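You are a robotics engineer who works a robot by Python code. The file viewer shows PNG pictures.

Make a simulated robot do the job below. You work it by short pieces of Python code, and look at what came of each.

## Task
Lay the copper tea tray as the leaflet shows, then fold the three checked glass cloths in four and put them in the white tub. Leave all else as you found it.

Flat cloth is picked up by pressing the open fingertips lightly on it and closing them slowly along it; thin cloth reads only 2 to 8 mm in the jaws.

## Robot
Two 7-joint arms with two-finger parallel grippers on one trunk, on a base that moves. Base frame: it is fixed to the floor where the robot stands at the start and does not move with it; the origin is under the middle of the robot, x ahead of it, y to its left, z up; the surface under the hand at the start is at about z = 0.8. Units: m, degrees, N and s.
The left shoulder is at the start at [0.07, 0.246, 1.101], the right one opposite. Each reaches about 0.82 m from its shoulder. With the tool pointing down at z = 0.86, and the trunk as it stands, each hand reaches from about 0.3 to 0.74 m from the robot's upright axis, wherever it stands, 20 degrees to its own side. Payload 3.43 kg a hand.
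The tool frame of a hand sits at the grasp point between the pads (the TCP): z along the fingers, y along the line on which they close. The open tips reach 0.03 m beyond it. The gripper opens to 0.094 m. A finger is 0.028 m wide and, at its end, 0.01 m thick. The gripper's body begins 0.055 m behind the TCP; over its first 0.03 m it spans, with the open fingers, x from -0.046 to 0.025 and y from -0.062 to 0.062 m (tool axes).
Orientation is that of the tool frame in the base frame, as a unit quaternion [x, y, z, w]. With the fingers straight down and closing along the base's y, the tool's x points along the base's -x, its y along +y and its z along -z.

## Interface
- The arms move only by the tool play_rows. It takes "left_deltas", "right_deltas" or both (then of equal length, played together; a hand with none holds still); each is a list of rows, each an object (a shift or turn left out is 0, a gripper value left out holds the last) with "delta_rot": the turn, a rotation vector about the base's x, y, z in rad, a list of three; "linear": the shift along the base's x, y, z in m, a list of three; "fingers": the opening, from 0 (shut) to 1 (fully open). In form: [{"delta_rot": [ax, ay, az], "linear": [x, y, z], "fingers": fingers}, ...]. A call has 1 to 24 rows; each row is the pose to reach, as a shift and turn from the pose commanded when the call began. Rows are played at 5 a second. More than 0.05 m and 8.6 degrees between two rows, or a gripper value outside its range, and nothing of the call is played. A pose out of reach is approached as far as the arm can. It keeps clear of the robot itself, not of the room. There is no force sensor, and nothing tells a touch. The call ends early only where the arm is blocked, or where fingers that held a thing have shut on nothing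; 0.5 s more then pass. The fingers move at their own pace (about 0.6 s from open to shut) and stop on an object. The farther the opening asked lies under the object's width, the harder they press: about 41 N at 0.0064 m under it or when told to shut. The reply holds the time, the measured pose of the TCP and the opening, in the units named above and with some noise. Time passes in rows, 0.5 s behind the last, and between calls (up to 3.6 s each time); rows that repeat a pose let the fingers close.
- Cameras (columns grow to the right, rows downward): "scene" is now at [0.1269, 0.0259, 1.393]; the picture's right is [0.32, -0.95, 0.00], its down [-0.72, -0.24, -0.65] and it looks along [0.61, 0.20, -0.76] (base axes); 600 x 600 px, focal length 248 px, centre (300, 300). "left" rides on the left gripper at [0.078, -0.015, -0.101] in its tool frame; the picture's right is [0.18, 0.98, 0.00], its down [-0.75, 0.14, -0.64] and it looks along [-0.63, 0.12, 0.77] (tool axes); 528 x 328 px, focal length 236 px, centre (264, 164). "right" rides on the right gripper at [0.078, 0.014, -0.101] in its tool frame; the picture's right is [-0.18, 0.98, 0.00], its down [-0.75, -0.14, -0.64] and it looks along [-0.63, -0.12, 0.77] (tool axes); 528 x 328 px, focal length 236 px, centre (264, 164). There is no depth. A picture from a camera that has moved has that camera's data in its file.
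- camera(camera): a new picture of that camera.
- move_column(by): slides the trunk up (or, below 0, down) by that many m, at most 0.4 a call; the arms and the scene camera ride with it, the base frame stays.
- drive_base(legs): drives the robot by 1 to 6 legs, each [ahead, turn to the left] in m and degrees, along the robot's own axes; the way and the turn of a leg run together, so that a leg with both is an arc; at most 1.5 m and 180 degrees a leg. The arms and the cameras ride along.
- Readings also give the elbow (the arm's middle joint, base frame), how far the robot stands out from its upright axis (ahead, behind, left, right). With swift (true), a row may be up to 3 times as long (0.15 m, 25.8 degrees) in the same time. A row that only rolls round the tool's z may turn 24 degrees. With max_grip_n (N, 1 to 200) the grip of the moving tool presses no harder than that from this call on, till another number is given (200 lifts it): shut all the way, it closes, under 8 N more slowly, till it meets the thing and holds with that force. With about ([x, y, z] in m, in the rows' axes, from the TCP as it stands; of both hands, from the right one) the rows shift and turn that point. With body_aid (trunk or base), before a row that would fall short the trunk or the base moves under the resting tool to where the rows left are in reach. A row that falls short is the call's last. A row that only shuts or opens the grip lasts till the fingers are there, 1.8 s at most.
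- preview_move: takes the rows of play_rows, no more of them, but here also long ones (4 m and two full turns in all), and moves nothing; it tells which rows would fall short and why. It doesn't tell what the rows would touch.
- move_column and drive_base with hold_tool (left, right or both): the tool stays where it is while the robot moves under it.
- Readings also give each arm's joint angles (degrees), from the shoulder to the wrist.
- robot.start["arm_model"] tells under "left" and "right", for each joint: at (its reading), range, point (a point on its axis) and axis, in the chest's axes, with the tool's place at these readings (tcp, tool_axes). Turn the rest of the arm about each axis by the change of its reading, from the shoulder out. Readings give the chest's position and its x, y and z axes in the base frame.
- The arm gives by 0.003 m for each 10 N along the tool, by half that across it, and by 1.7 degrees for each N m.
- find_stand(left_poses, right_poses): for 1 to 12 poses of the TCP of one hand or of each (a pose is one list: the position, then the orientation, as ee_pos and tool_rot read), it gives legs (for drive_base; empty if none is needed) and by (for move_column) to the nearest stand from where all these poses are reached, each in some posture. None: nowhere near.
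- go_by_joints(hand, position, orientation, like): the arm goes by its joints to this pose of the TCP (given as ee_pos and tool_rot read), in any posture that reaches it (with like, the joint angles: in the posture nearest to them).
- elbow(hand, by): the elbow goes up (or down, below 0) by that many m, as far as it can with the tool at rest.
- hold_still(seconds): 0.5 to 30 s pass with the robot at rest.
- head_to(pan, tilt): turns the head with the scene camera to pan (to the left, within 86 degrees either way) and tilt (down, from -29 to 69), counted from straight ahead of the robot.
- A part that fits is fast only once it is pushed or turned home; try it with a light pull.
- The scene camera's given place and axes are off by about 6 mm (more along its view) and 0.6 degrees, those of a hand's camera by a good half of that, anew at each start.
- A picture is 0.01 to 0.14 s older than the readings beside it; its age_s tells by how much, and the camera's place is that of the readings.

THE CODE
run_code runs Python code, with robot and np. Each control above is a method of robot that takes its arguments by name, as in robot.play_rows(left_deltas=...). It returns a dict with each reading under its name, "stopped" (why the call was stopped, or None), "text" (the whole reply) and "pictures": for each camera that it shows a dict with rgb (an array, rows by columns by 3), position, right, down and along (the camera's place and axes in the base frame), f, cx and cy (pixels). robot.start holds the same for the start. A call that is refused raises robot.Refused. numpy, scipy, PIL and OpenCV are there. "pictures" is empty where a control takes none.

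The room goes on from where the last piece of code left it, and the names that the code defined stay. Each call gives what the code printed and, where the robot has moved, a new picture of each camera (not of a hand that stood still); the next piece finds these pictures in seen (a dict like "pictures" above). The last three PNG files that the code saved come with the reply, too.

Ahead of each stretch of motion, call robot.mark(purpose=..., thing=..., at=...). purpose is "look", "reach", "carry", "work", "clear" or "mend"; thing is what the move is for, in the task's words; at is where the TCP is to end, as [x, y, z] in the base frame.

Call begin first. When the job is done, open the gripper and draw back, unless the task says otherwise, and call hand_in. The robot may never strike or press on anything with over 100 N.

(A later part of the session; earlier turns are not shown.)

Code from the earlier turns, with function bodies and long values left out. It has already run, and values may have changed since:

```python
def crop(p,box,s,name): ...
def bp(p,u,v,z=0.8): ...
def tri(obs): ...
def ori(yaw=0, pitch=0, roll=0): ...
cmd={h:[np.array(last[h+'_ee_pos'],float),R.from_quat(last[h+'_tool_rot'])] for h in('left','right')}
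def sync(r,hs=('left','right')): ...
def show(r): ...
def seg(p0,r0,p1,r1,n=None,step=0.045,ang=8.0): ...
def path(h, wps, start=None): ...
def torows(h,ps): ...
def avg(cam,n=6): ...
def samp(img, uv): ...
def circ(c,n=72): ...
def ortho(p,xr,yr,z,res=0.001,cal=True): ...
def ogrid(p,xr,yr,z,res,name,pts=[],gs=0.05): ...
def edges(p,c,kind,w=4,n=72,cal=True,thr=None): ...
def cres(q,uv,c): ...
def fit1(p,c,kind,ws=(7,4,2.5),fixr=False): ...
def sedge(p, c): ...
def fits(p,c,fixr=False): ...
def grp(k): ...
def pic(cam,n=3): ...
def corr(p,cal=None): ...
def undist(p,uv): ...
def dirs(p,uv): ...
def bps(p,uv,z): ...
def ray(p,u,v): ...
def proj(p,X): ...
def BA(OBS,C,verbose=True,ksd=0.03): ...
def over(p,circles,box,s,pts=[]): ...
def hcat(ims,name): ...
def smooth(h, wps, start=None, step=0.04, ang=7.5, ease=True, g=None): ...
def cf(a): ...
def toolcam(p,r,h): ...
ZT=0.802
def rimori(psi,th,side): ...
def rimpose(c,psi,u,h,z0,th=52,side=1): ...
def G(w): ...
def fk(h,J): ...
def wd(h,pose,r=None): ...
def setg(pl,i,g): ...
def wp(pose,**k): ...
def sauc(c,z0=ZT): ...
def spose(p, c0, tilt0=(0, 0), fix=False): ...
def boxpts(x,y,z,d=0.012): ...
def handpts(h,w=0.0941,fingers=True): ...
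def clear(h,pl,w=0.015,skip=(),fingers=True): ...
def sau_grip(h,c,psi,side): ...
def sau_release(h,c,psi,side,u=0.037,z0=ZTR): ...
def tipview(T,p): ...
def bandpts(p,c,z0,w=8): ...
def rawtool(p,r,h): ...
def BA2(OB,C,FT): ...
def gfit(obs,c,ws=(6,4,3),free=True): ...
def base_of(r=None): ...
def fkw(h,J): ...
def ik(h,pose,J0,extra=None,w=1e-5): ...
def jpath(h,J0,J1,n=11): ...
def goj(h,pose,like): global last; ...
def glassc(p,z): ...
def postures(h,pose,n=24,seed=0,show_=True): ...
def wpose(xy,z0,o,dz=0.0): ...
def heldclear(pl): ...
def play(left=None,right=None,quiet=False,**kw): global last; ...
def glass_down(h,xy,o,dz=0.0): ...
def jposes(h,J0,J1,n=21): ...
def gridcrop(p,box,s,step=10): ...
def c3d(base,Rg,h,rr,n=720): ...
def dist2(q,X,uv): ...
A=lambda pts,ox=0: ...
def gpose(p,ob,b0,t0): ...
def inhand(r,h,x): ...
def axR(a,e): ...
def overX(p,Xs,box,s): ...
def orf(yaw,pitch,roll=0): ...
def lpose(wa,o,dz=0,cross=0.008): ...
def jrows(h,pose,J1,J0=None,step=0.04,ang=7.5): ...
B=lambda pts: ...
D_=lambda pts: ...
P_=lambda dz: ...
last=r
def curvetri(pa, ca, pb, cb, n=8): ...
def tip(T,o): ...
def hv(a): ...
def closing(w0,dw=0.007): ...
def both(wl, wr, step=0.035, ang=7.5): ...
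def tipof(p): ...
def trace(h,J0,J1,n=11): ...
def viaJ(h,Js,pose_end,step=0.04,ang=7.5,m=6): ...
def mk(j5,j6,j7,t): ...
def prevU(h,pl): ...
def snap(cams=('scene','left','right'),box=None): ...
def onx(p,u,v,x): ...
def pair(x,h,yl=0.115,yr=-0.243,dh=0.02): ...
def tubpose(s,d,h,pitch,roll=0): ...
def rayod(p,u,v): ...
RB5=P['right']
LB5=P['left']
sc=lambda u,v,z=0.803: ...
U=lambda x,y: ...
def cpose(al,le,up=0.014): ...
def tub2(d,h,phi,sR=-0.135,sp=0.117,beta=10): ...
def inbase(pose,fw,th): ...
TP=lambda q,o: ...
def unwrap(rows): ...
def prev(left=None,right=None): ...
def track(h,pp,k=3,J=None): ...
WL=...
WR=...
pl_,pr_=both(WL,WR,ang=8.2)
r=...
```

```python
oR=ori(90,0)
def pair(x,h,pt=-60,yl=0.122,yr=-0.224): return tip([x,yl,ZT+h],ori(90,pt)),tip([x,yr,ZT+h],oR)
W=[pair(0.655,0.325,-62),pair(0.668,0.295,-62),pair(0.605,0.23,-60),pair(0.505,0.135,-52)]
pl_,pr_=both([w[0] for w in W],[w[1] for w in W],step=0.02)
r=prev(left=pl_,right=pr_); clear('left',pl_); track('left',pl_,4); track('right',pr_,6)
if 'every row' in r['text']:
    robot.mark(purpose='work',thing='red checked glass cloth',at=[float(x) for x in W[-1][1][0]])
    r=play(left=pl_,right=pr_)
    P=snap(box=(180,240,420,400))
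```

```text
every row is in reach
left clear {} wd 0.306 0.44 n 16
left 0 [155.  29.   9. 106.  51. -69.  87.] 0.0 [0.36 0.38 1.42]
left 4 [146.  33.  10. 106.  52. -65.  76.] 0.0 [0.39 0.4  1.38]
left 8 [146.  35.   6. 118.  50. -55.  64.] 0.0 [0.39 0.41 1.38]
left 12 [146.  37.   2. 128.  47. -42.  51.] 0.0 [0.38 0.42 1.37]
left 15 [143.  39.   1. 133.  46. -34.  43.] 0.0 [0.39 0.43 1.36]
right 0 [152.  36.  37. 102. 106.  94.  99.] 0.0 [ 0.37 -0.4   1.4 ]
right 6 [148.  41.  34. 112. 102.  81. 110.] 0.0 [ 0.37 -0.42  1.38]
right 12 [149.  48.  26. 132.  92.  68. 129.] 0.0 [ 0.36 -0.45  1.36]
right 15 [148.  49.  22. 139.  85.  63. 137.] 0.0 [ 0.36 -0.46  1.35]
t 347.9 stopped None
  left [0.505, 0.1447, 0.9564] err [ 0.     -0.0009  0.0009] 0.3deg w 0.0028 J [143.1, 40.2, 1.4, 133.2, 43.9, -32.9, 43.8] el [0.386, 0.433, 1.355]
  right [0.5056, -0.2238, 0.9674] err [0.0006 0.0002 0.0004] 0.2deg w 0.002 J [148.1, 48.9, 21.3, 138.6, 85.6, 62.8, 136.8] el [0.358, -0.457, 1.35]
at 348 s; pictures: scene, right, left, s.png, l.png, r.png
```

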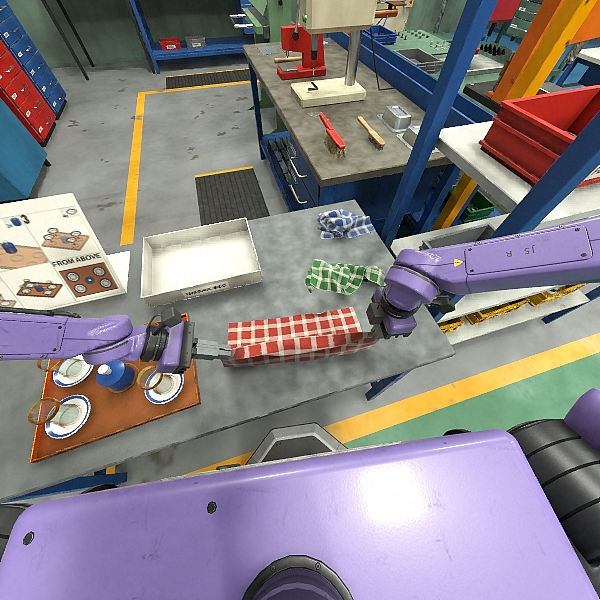

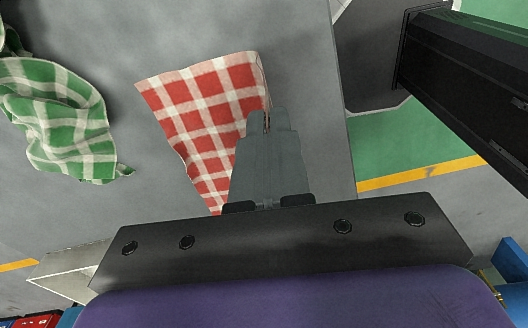

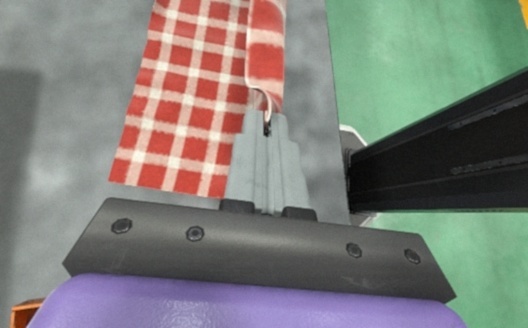

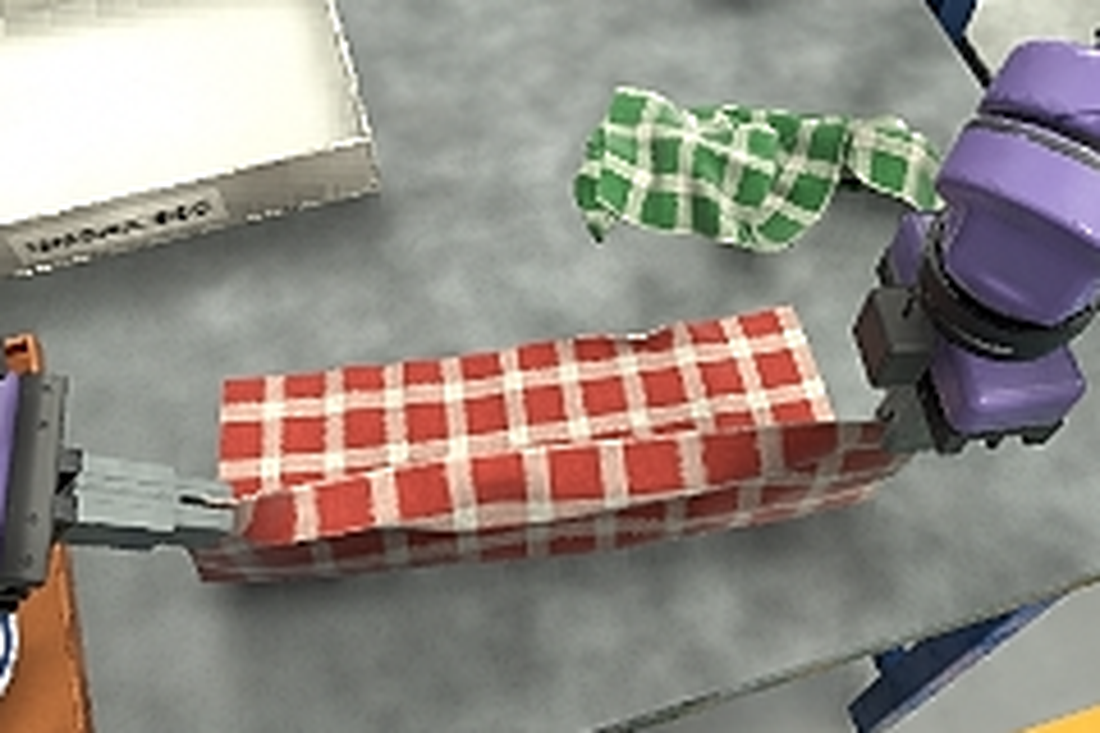

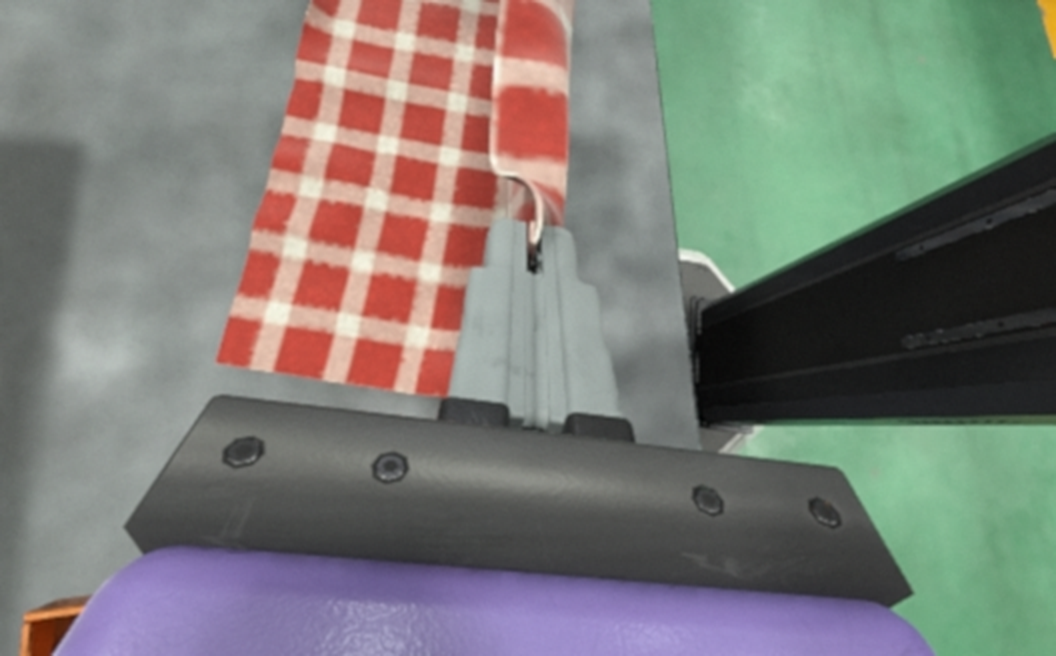

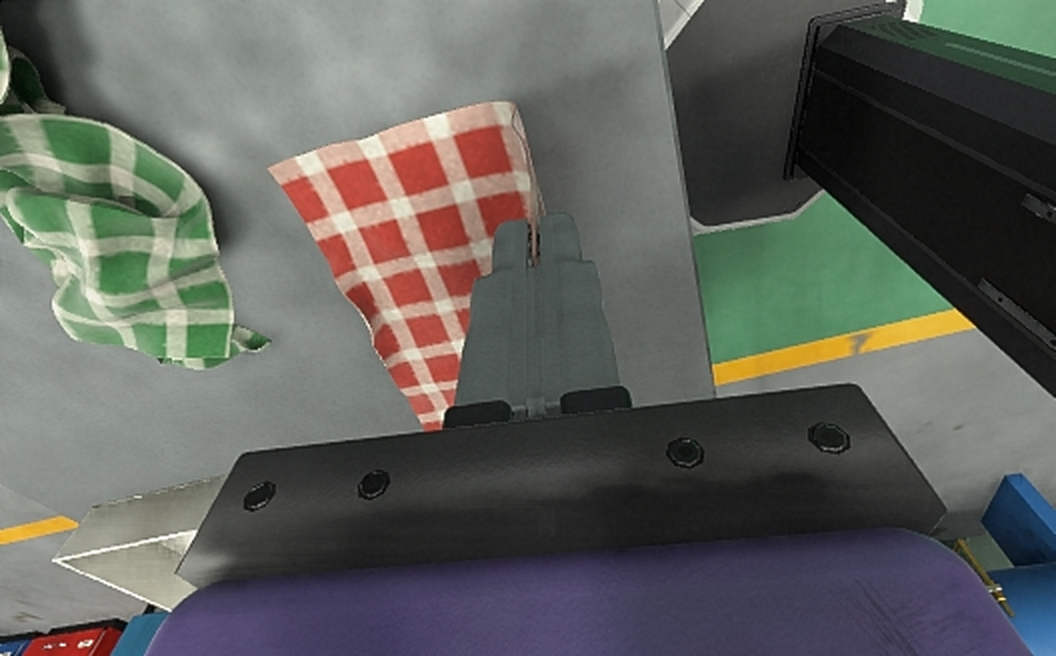

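```python
l_=corr(P['left']); r_=corr(P['right'])
cL=bp(l_,109,181,0.803); cR=bp(r_,134,84,0.803); print(cL.round(4),cR.round(4),bp(l_,224,198.5,0.803).round(3),bp(r_,245,51,0.803).round(3))
eL=np.array([cL[0]-0.012,cL[1]-0.030,ZT+0.02]); eR=np.array([cR[0]-0.015,cR[1]+0.012,ZT+0.013]); print(np.linalg.norm(eL-eR))
def arc(h,e,os):
    s=TP(*cmd[h]); f=[(0.38,0.13),(0.78,0.53),(1,1)]
    return [tip([s[0]+(e[0]-s[0])*a,s[1]+(e[1]-s[1])*a,s[2]+(e[2]-s[2])*b],o) for (a,b),o in zip(f,os)]
WL=arc('left',eL,[ori(90,-48),ori(90,-44),ori(91,-40)]); WR=arc('right',eR,[oR,oR,ori(92,0)])
pl_,pr_=both(WL,WR,step=0.022)
r=prev(left=pl_,right=pr_); clear('left',pl_); track('left',pl_,4)
```

```text
[0.6512 0.1549 0.803 ] [ 0.6597 -0.228   0.803 ] [0.526 0.158 0.803] [ 0.527 -0.239  0.803]
0.34103504211897706
every row is in reach
left clear {} wd 0.319 0.457 n 10
left 0 [141.  38.   3. 130.  44. -34.  45.] 0.0 [0.4  0.42 1.35]
left 4 [129.  29.  10. 114.  45. -36.  51.] 0.0 [0.45 0.38 1.33]
left 8 [116.  22.  14.  99.  46. -36.  53.] 0.0 [0.49 0.35 1.29]
left 9 [114.  21.  14.  98.  46. -36.  53.] 0.0 [0.49 0.35 1.28]
at 348 s; pictures: scene
```

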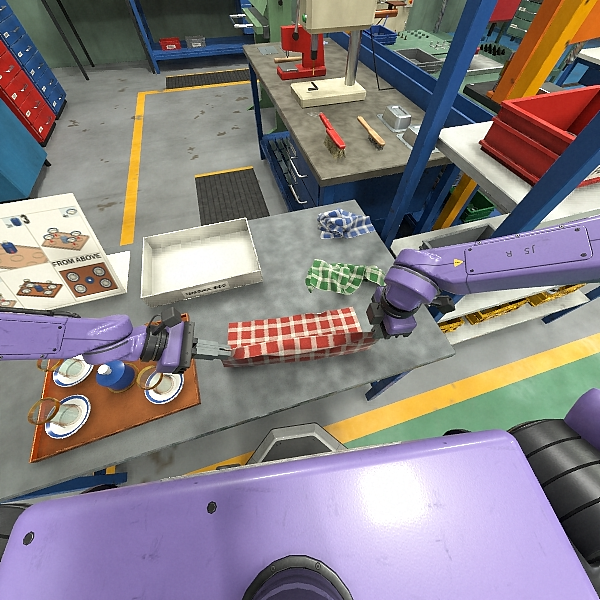

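```python
eR[1]=-0.221
WR=arc('right',eR,[oR,oR,ori(92,0)]); pl_,pr_=both(WL,WR,step=0.022)
robot.mark(purpose='work',thing='red checked glass cloth',at=[float(x) for x in WR[-1][0]])
r=play(left=pl_,right=pr_)
P=snap(box=(180,260,420,400))
```

```text
t 350.6 stopped None
  left [0.6391, 0.1432, 0.8455] err [ 0.0003 -0.001   0.0005] 0.2deg w 0.0028 J [114.2, 21.8, 14.2, 97.6, 45.1, -35.4, 53.9] el [0.489, 0.347, 1.281]
  right [0.6448, -0.2205, 0.8451] err [0.0001 0.0005 0.0001] 0.1deg w 0.002 J [111.9, 33.5, 33.5, 100.7, 91.0, 52.5, 125.9] el [0.472, -0.392, 1.266]
at 351 s; pictures: scene, right, left, s.png, l.png, r.png
```

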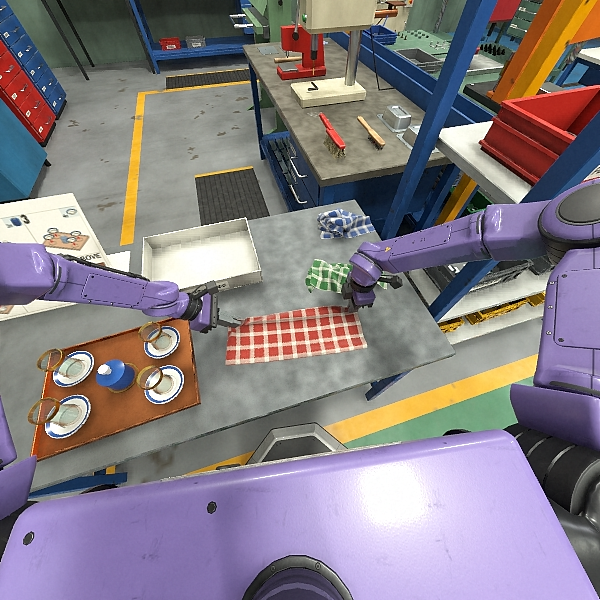

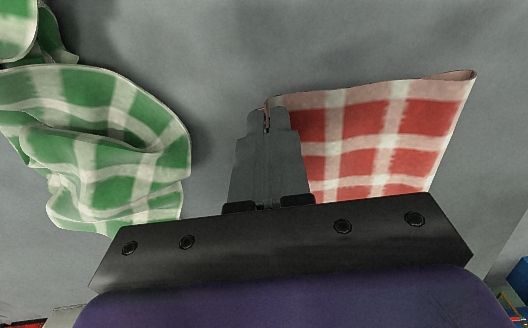

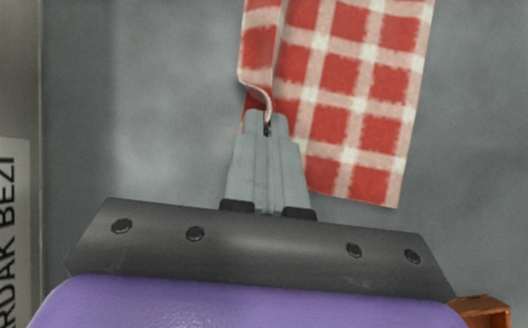

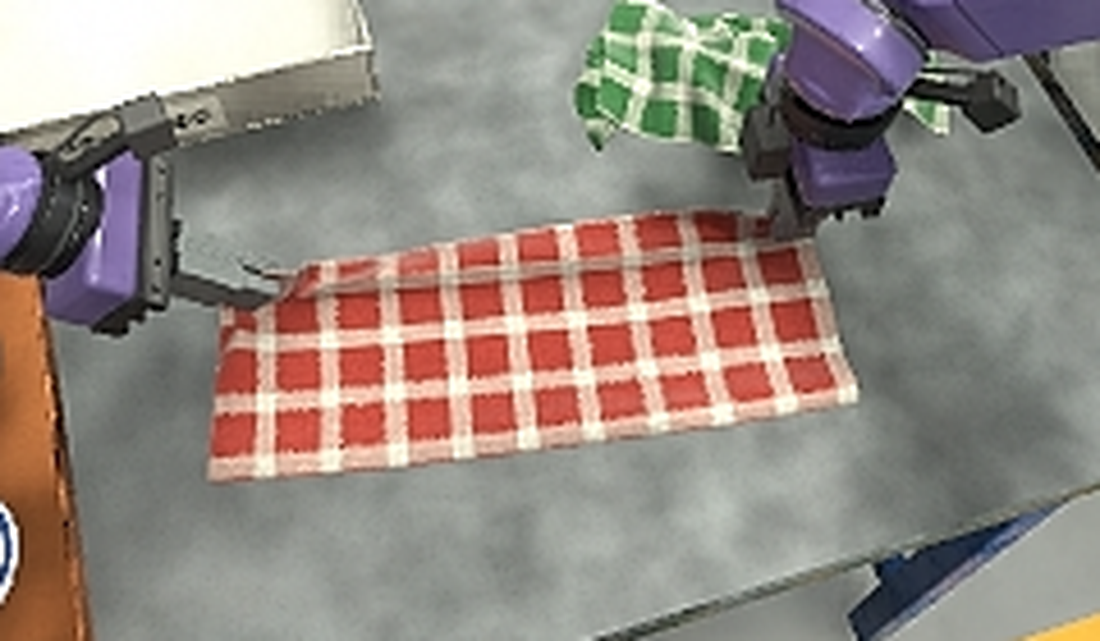

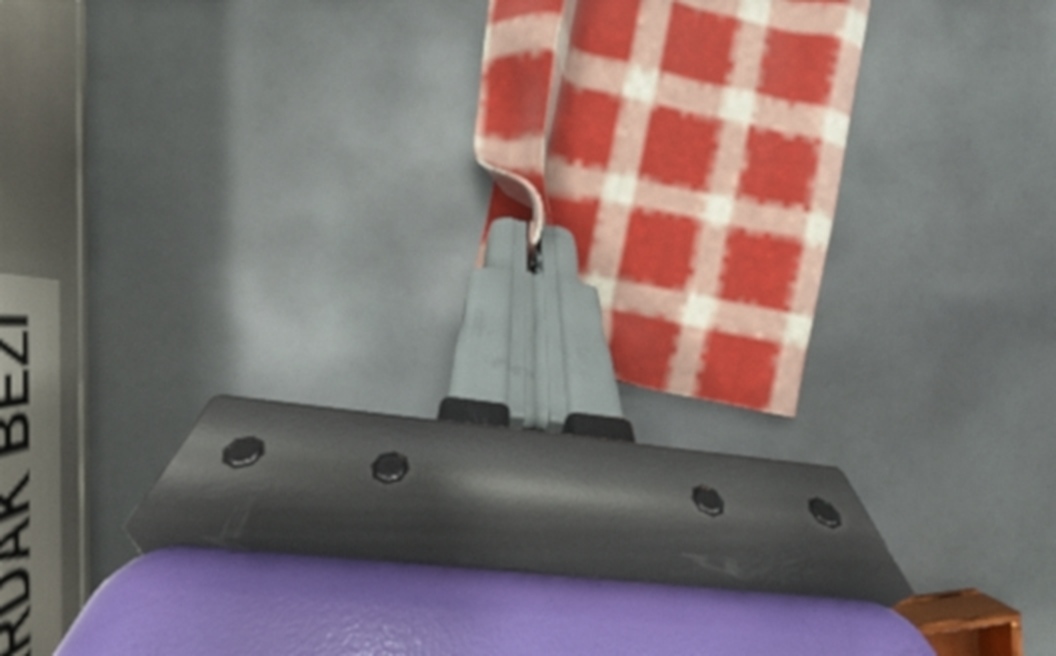

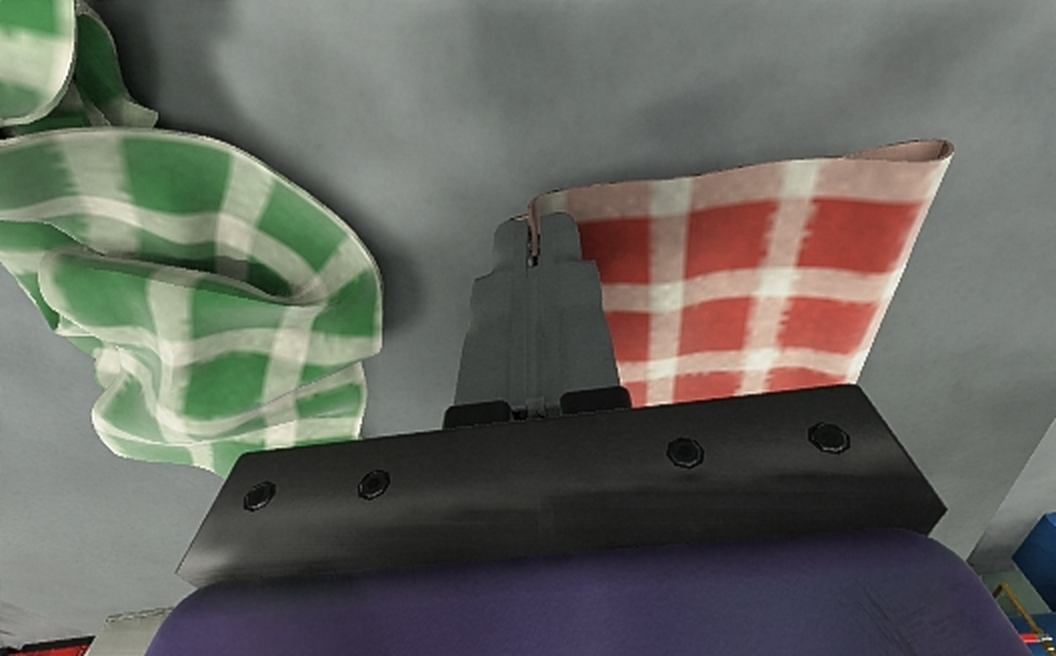

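```python
pL,oL_=cmd['left']; pR,oR_=cmd['right']
oN=ori(1,15); oF=ori(181,1)
tl=tip([0.538,-0.036,ZT+0.085],oN); tr=tip([0.646,-0.036,ZT+0.085],oF)
l0=[(pL,oL_,G(0.012)),(pL+[0,0,0.002],oL_,G(0.028))]; r0=[(pR,oR_,G(0.012)),(pR+[0,0,0.002],oR_,G(0.028))]
l1=smooth('left',[(pL+[0,0.012,0.05],oL_),tip([0.585,0.07,ZT+0.10],ori(48,-12)),tl],start=(pL+[0,0,0.002],oL_),g=G(0.028),ang=8)
r1=smooth('right',[(pR+[0.002,0,0.055],oR_),tip([0.655,-0.13,ZT+0.10],ori(135,0)),tr],start=(pR+[0,0,0.002],oR_),g=G(0.028),ang=7)
l1=setg(l1,4,G(0.048)); r1=setg(r1,4,G(0.048))
pl_=l0+l1; pr_=r0+r1
r=prev(left=pl_,right=pr_); print(len(pl_),len(pr_)); clear('left',pl_); track('left',pl_,5); track('right',pr_,5)
```

```text
every row is in reach
18 17
left clear {} wd 0.391 0.457 n 18
left 0 [114.  22.  14.  98.  45. -35.  54.] 0.0 [0.49 0.35 1.28]
left 5 [129.  10.  10. 105.  39. -39.  60.] 0.0 [0.47 0.29 1.35]
left 10 [141. -16.  17. 108.  28. -40.  61.] 0.0 [0.43 0.16 1.39]
left 15 [143. -21.  37. 114. -33. -26.  94.] 0.0 [0.41 0.13 1.39]
left 17 [141. -21.  43. 114. -56. -31. 111.] 0.0 [0.41 0.12 1.39]
right 0 [112.  34.  34. 101.  91.  53. 126.] 0.0 [ 0.47 -0.39  1.27]
right 5 [119.  32.  37. 103.  94.  61. 108.] 0.0 [ 0.46 -0.38  1.3 ]
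right 10 [117.  23.  45.  99.  96.  65.  78.] 0.0 [ 0.48 -0.34  1.3 ]
right 15 [112.  13.  50.  92.  97.  66.  48.] 0.0 [ 0.5  -0.29  1.28]
right 16 [111.  12.  50.  92.  97.  67.  45.] 0.0 [ 0.51 -0.28  1.28]
at 351 s; pictures: scene
```

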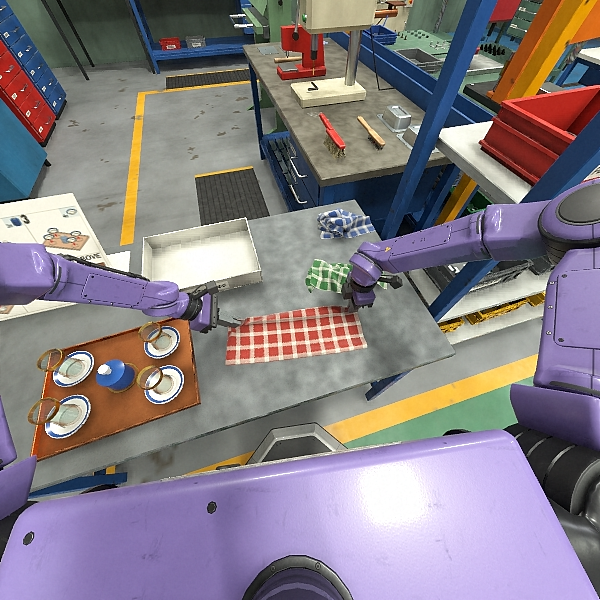

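```python
robot.mark(purpose='reach',thing='red checked glass cloth',at=[float(x) for x in tr[0]])
r=play(left=pl_,right=pr_)
P=snap(box=(180,260,420,400))
```

```text
t 356.5 stopped None
  left [0.53, -0.037, 0.9159] err [-0.0002 -0.0009 -0.0001] 0.4deg w 0.0479 J [127.6, -8.2, 48.7, 114.2, -70.3, -48.2, 123.8] el [0.466, 0.183, 1.353]
  right [0.6469, -0.0357, 0.9172] err [0.0004 0.0003 0.0002] 0.2deg w 0.0479 J [111.3, 11.8, 50.0, 91.7, 96.7, 66.9, 45.3] el [0.505, -0.283, 1.282]
at 356 s; pictures: scene, right, left, s.png, l.png, r.png
```

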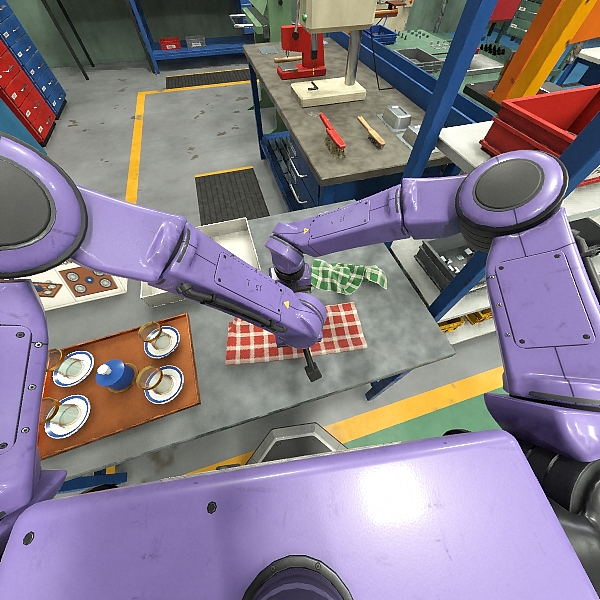

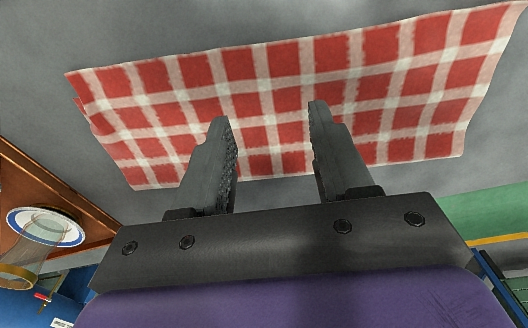

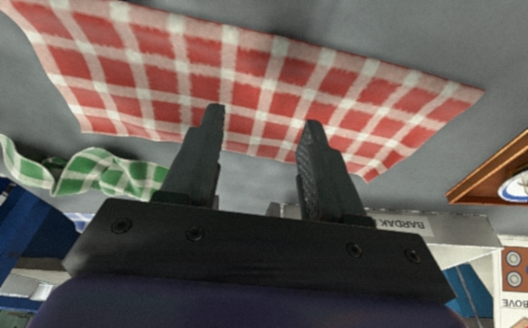

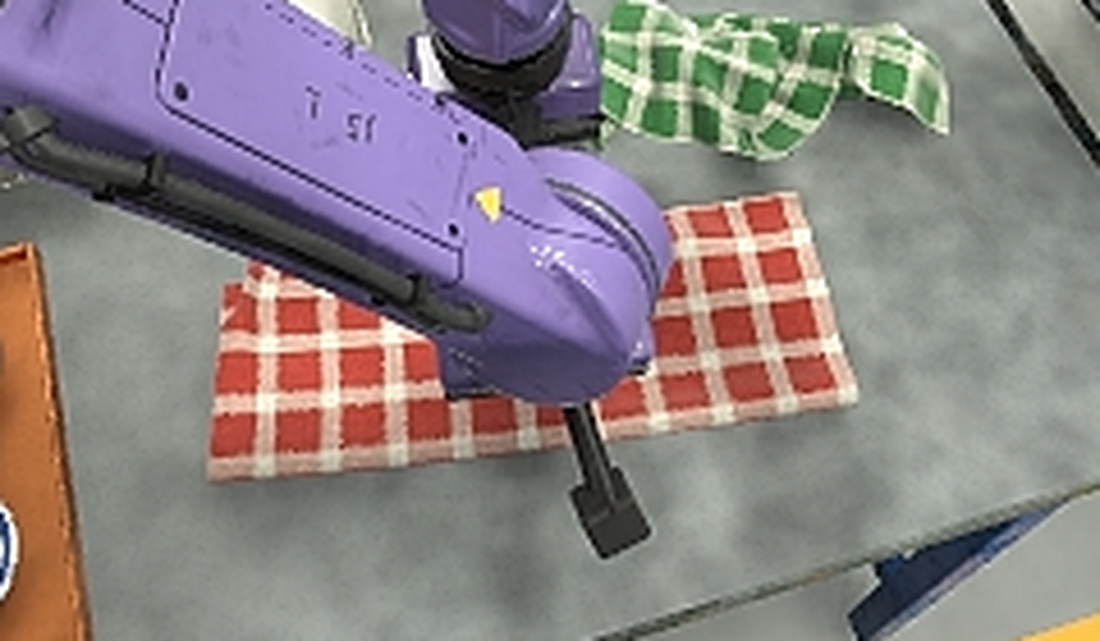

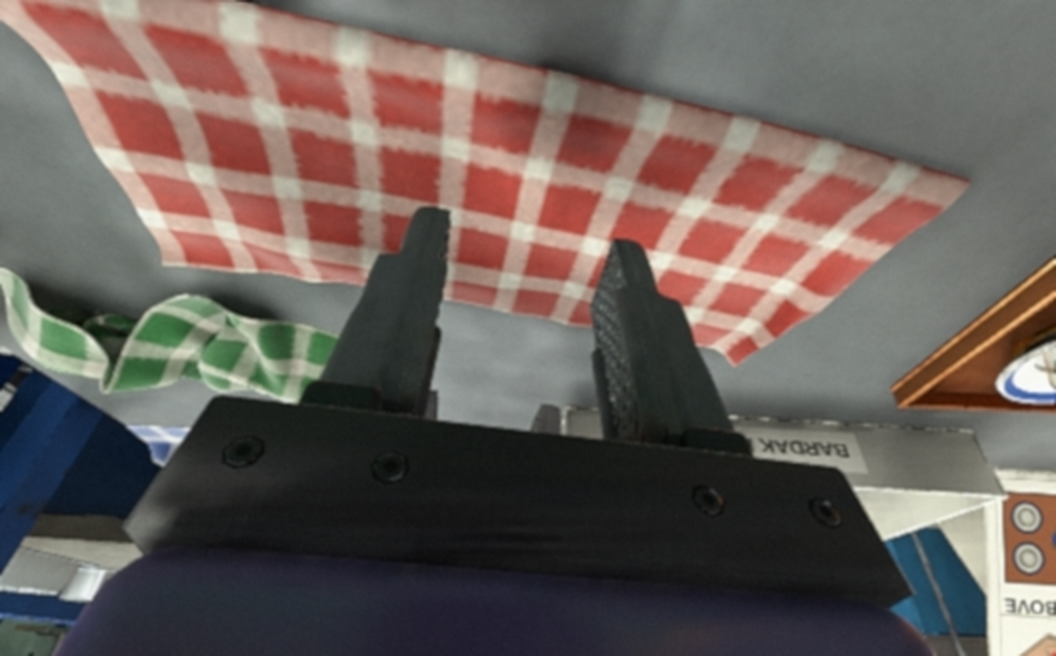

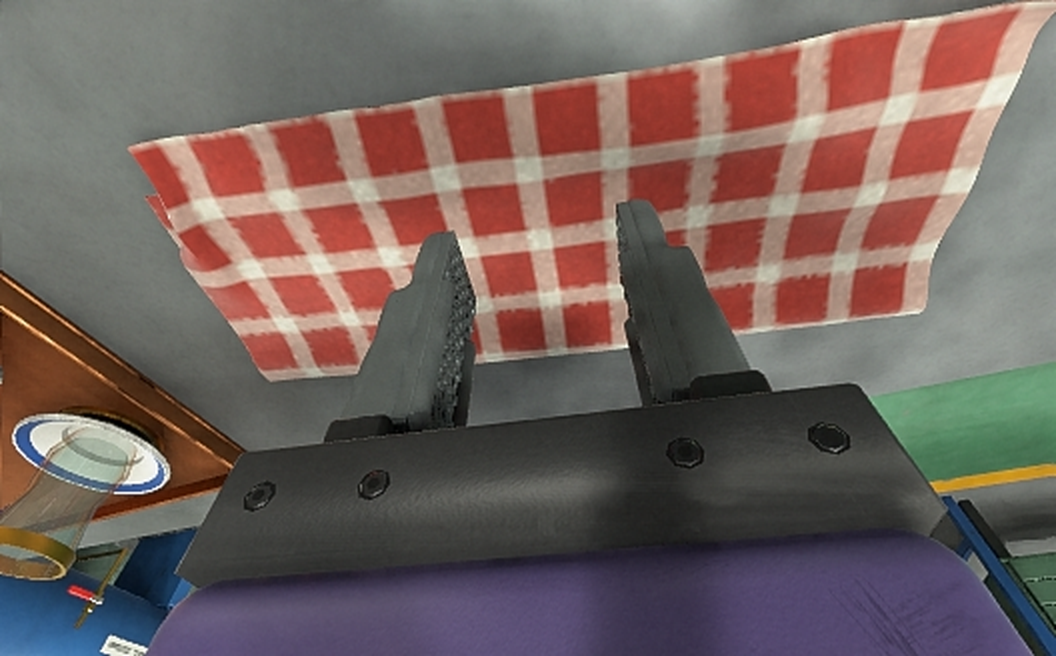

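```python
ogrid(P['right'],(0.48,0.72),(-0.28,0.2),0.804,0.0004,'a.png')
ogrid(P['left'],(0.48,0.72),(-0.28,0.2),0.804,0.0004,'b.png')
```

```text
at 356 s; pictures: a.png, b.png
```

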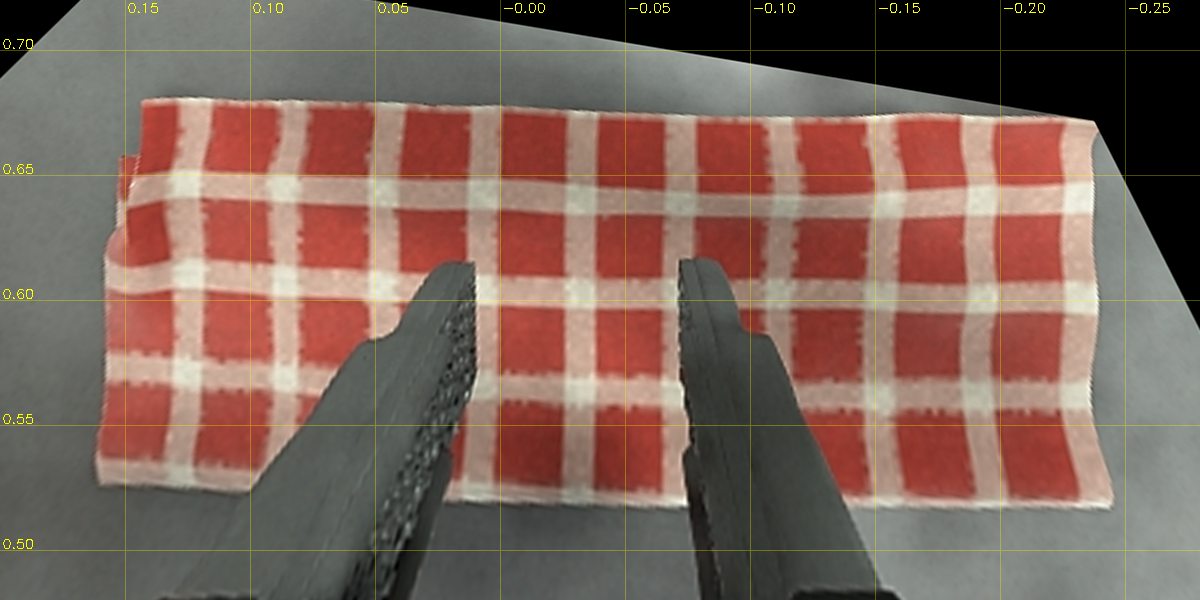

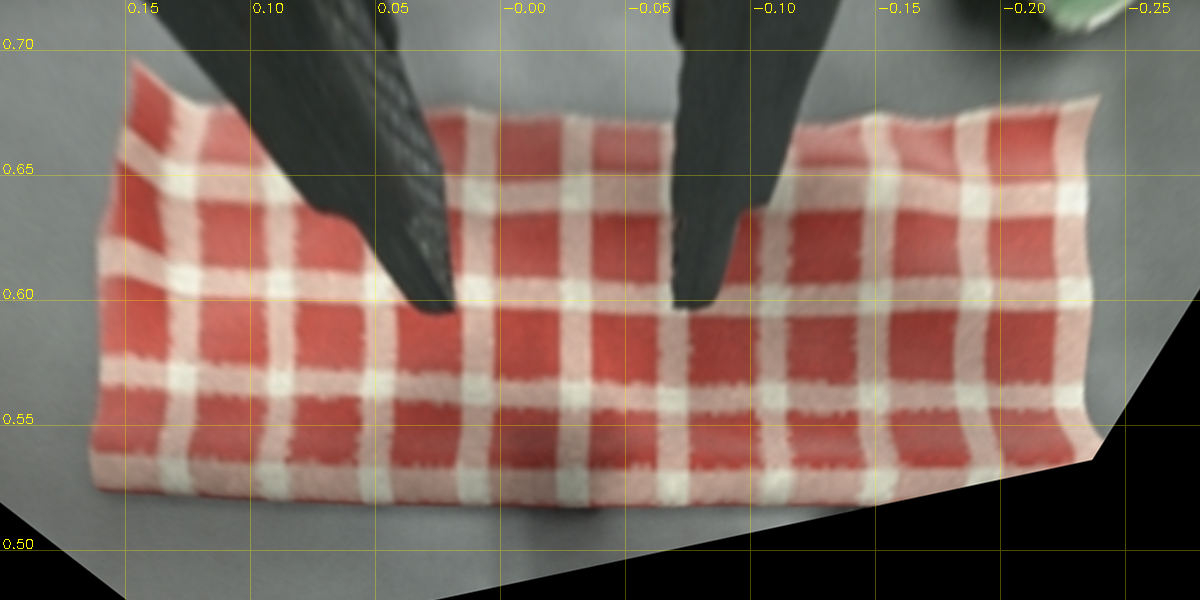

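```python
oN=ori(-1,15); oF=ori(179,1)
gl=tip([0.540,-0.0375,ZT+0.0016],oN); gr=tip([0.641,-0.040,ZT-0.0011],oF)
pl_,pr_=both([gl],[gr],step=0.025)
r=prev(left=pl_,right=pr_)
if 'every row' in r['text']:
    robot.mark(purpose='reach',thing='red checked glass cloth',at=[float(x) for x in gr[0]])
    r=play(left=pl_,right=pr_)
    ez={h:r[h+'_ee_pos'][2]-cmd[h][0][2] for h in cmd}; print(ez)
    if min(ez.values())>0.0008 and not r.get('bad'):
        r=play(left=path('left',closing(0.048)),right=path('right',closing(0.048)))
    P=snap(box=(180,260,420,400))
```

```text
every row is in reach
t 358.0 stopped None
  left [0.5317, -0.0379, 0.8342] err [-0.0005 -0.0005  0.0016] 0.2deg w 0.0479 J [111.3, -10.4, 43.8, 107.0, -86.5, -49.8, 130.9] el [0.499, 0.174, 1.278]
  right [0.6416, -0.0394, 0.8328] err [0.0001 0.0006 0.0019] 0.4deg w 0.0479 J [101.1, 8.7, 46.2, 86.6, 92.8, 58.8, 51.4] el [0.518, -0.269, 1.232]
{'left': np.float64(0.0016222252113279323), 'right': np.float64(0.0019045691453083435)}
t 365.5 stopped None
  left [0.5315, -0.038, 0.8344] err [-0.0007 -0.0006  0.0018] 0.3deg w 0.0045 J [111.6, -10.5, 43.7, 107.3, -86.8, -49.6, 131.5] el [0.499, 0.174, 1.279]
  right [0.6418, -0.0397, 0.8329] err [0.0003 0.0003 0.002 ] 0.2deg w 0.0048 J [101.1, 9.0, 46.4, 86.7, 92.8, 58.7, 51.7] el [0.518, -0.27, 1.231]
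at 366 s; pictures: scene, right, left, s.png, l.png, r.png
```

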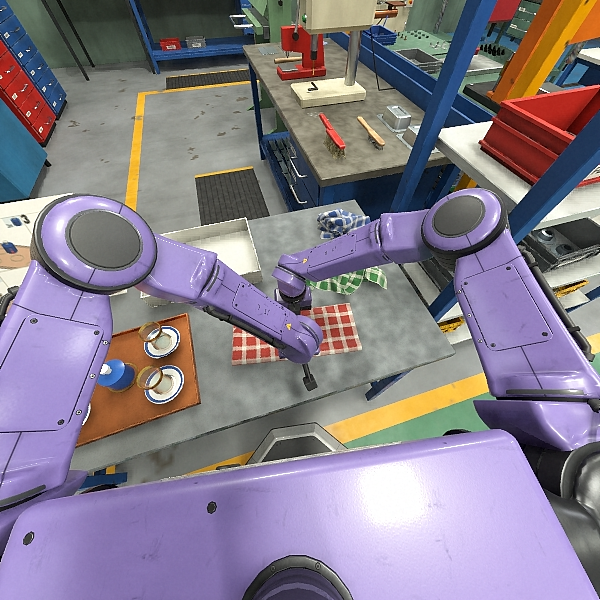

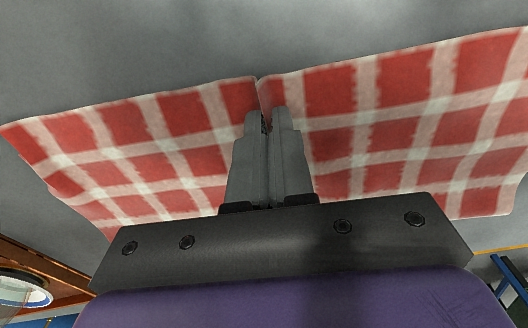

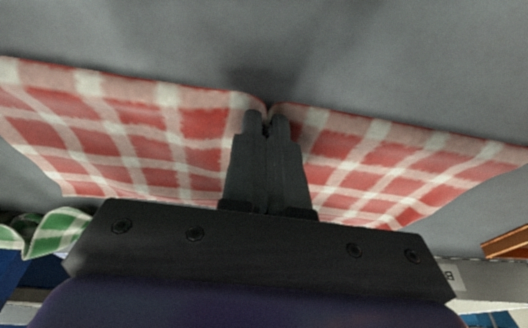

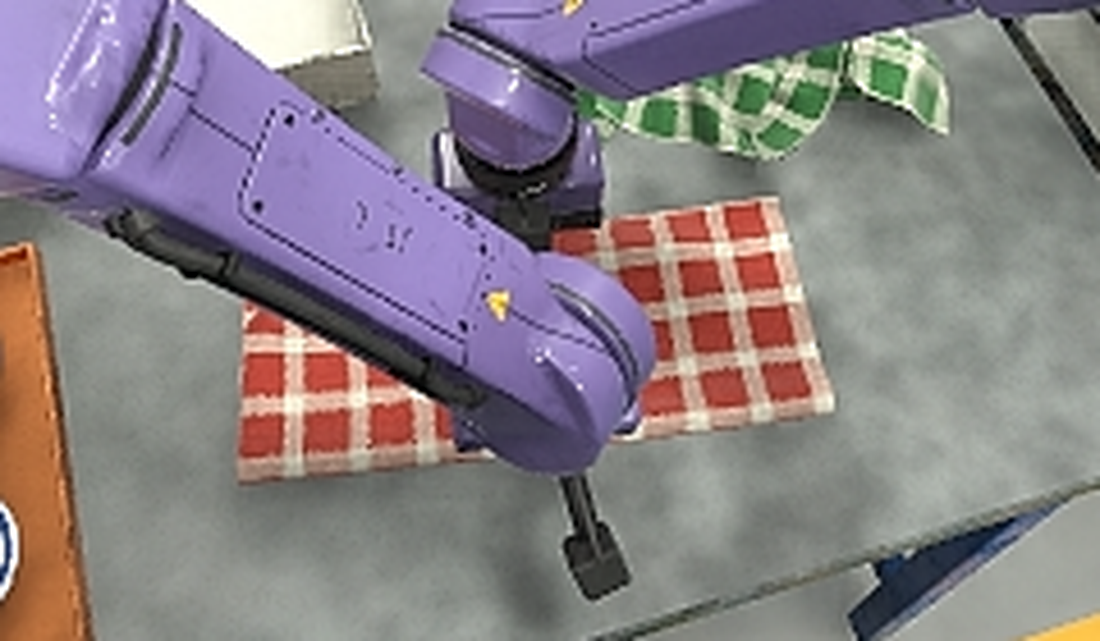

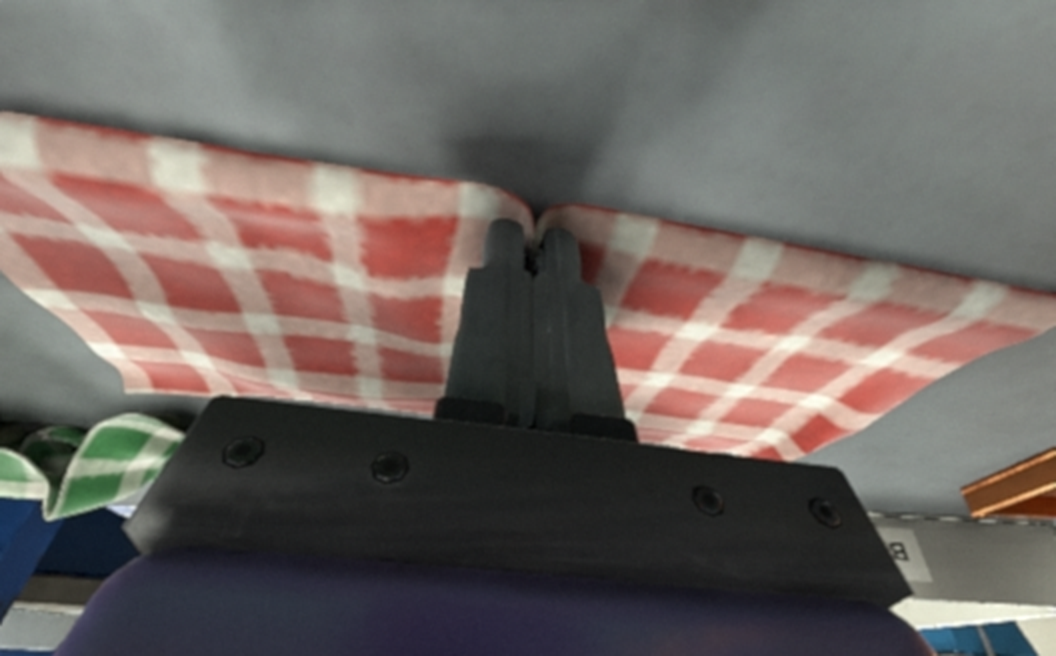

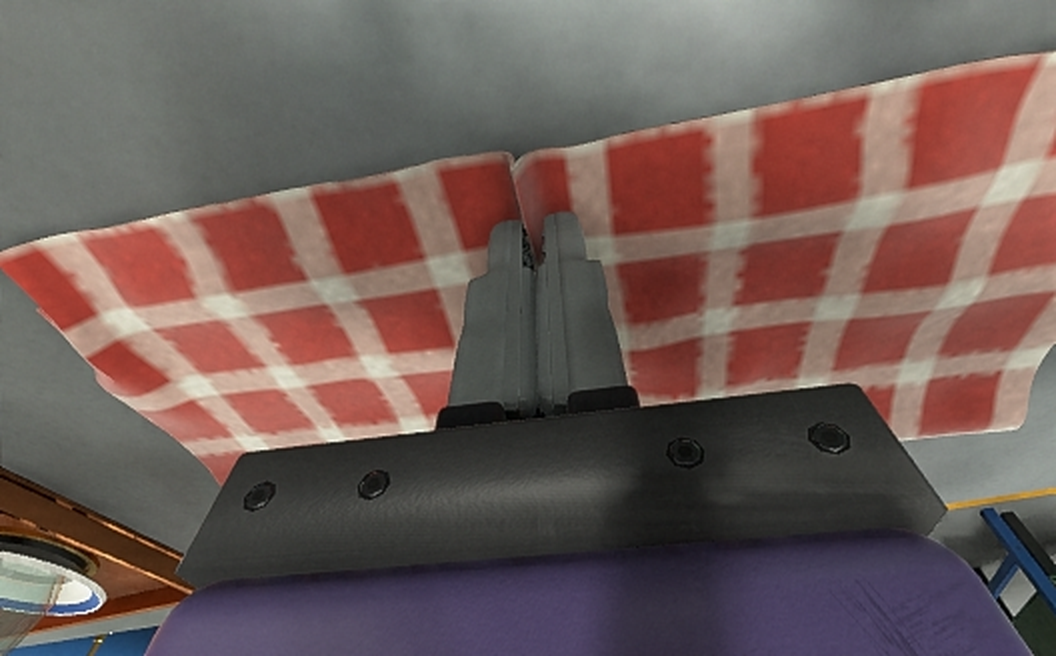

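```python
up=np.array([0,0,0.08])
pl_,pr_=both([(gl[0]+up,oN)],[(gr[0]+up,oF)],step=0.025)
robot.mark(purpose='work',thing='red checked glass cloth',at=[float(x) for x in gr[0]+up])
r=play(left=pl_,right=pr_)
P=snap(box=(180,260,420,400))
```

```text
t 367.1 stopped None
  left [0.532, -0.0378, 0.9127] err [-0.0002 -0.0004  0.0001] 0.1deg w 0.0045 J [122.4, -4.3, 51.1, 113.9, -74.1, -54.2, 124.8] el [0.482, 0.202, 1.333]
  right [0.6419, -0.0401, 0.9107] err [ 0.0004 -0.0001 -0.0002] 0.2deg w 0.0048 J [111.7, 12.2, 48.8, 93.2, 97.3, 65.0, 48.3] el [0.504, -0.285, 1.283]
at 367 s; pictures: scene, right, left, s.png, l.png, r.png
```

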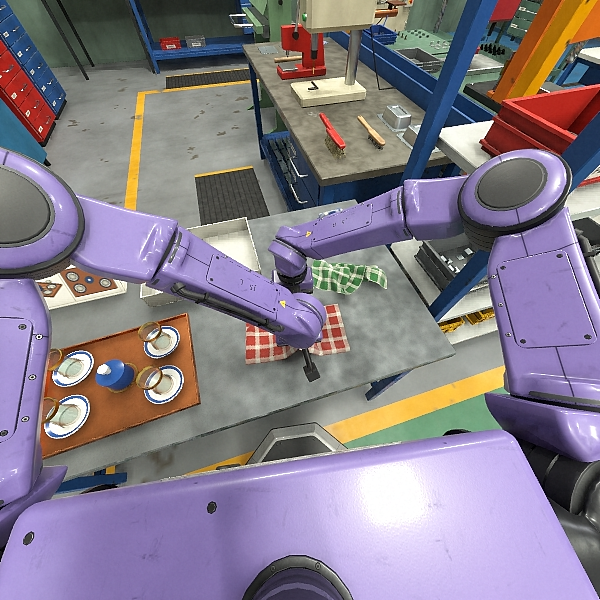

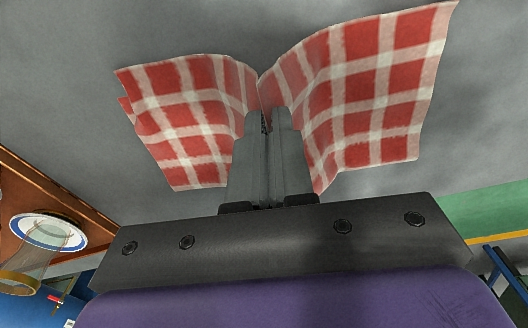

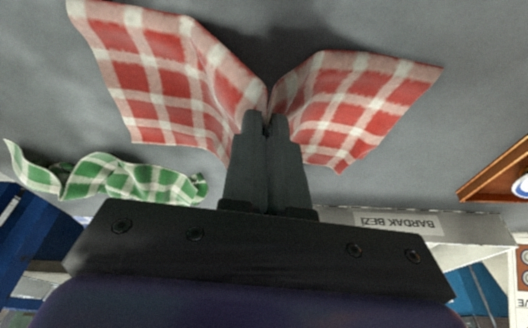

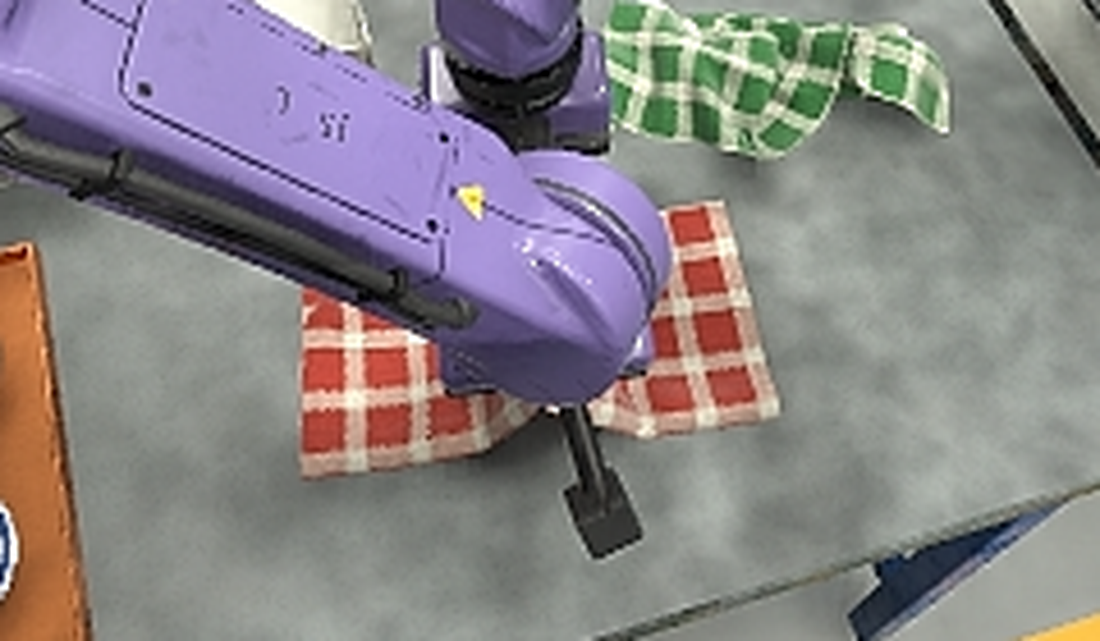

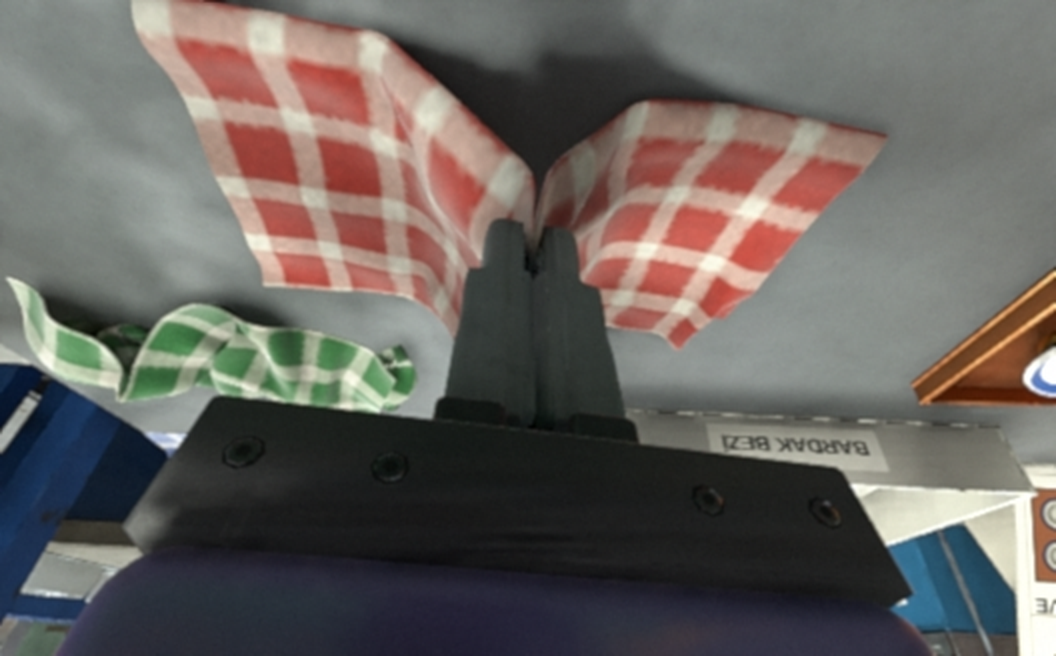

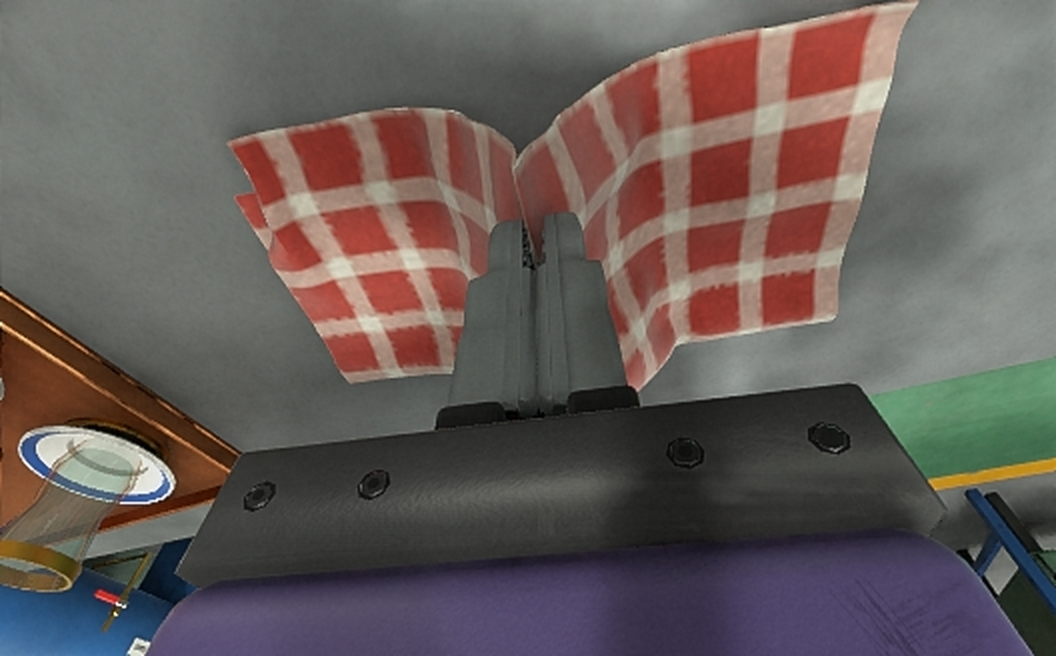

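```python
hcat([gridcrop(RB5,(380,0,528,200),5,step=20),gridcrop(LB5,(0,0,190,150),5,step=20)],'a.png')
print(tri([(corr(RB5),409.5,107),(corr(LB5),139,48)]))
for z in (0.2,0.25,0.3,0.35): print(z,bp(corr(RB5),424,40,z).round(3),bp(corr(RB5),409.5,107,z).round(3),bp(corr(RB5),467,34,z).round(3))
```

```text
(array([ 0.2833, -0.0849,  0.5754]), [0.0065154500862335315, 0.0065154500862335705])
0.2 [ 0.082 -0.114  0.2  ] [0.079 0.143 0.2  ] [-0.057 -0.107  0.2  ]
0.25 [ 0.11 -0.13  0.25] [0.107 0.113 0.25 ] [-0.022 -0.123  0.25 ]
0.3 [ 0.138 -0.146  0.3  ] [0.135 0.082 0.3  ] [ 0.014 -0.14   0.3  ]
0.35 [ 0.166 -0.163  0.35 ] [0.164 0.051 0.35 ] [ 0.05  -0.157  0.35 ]
at 367 s; pictures: a.png
```

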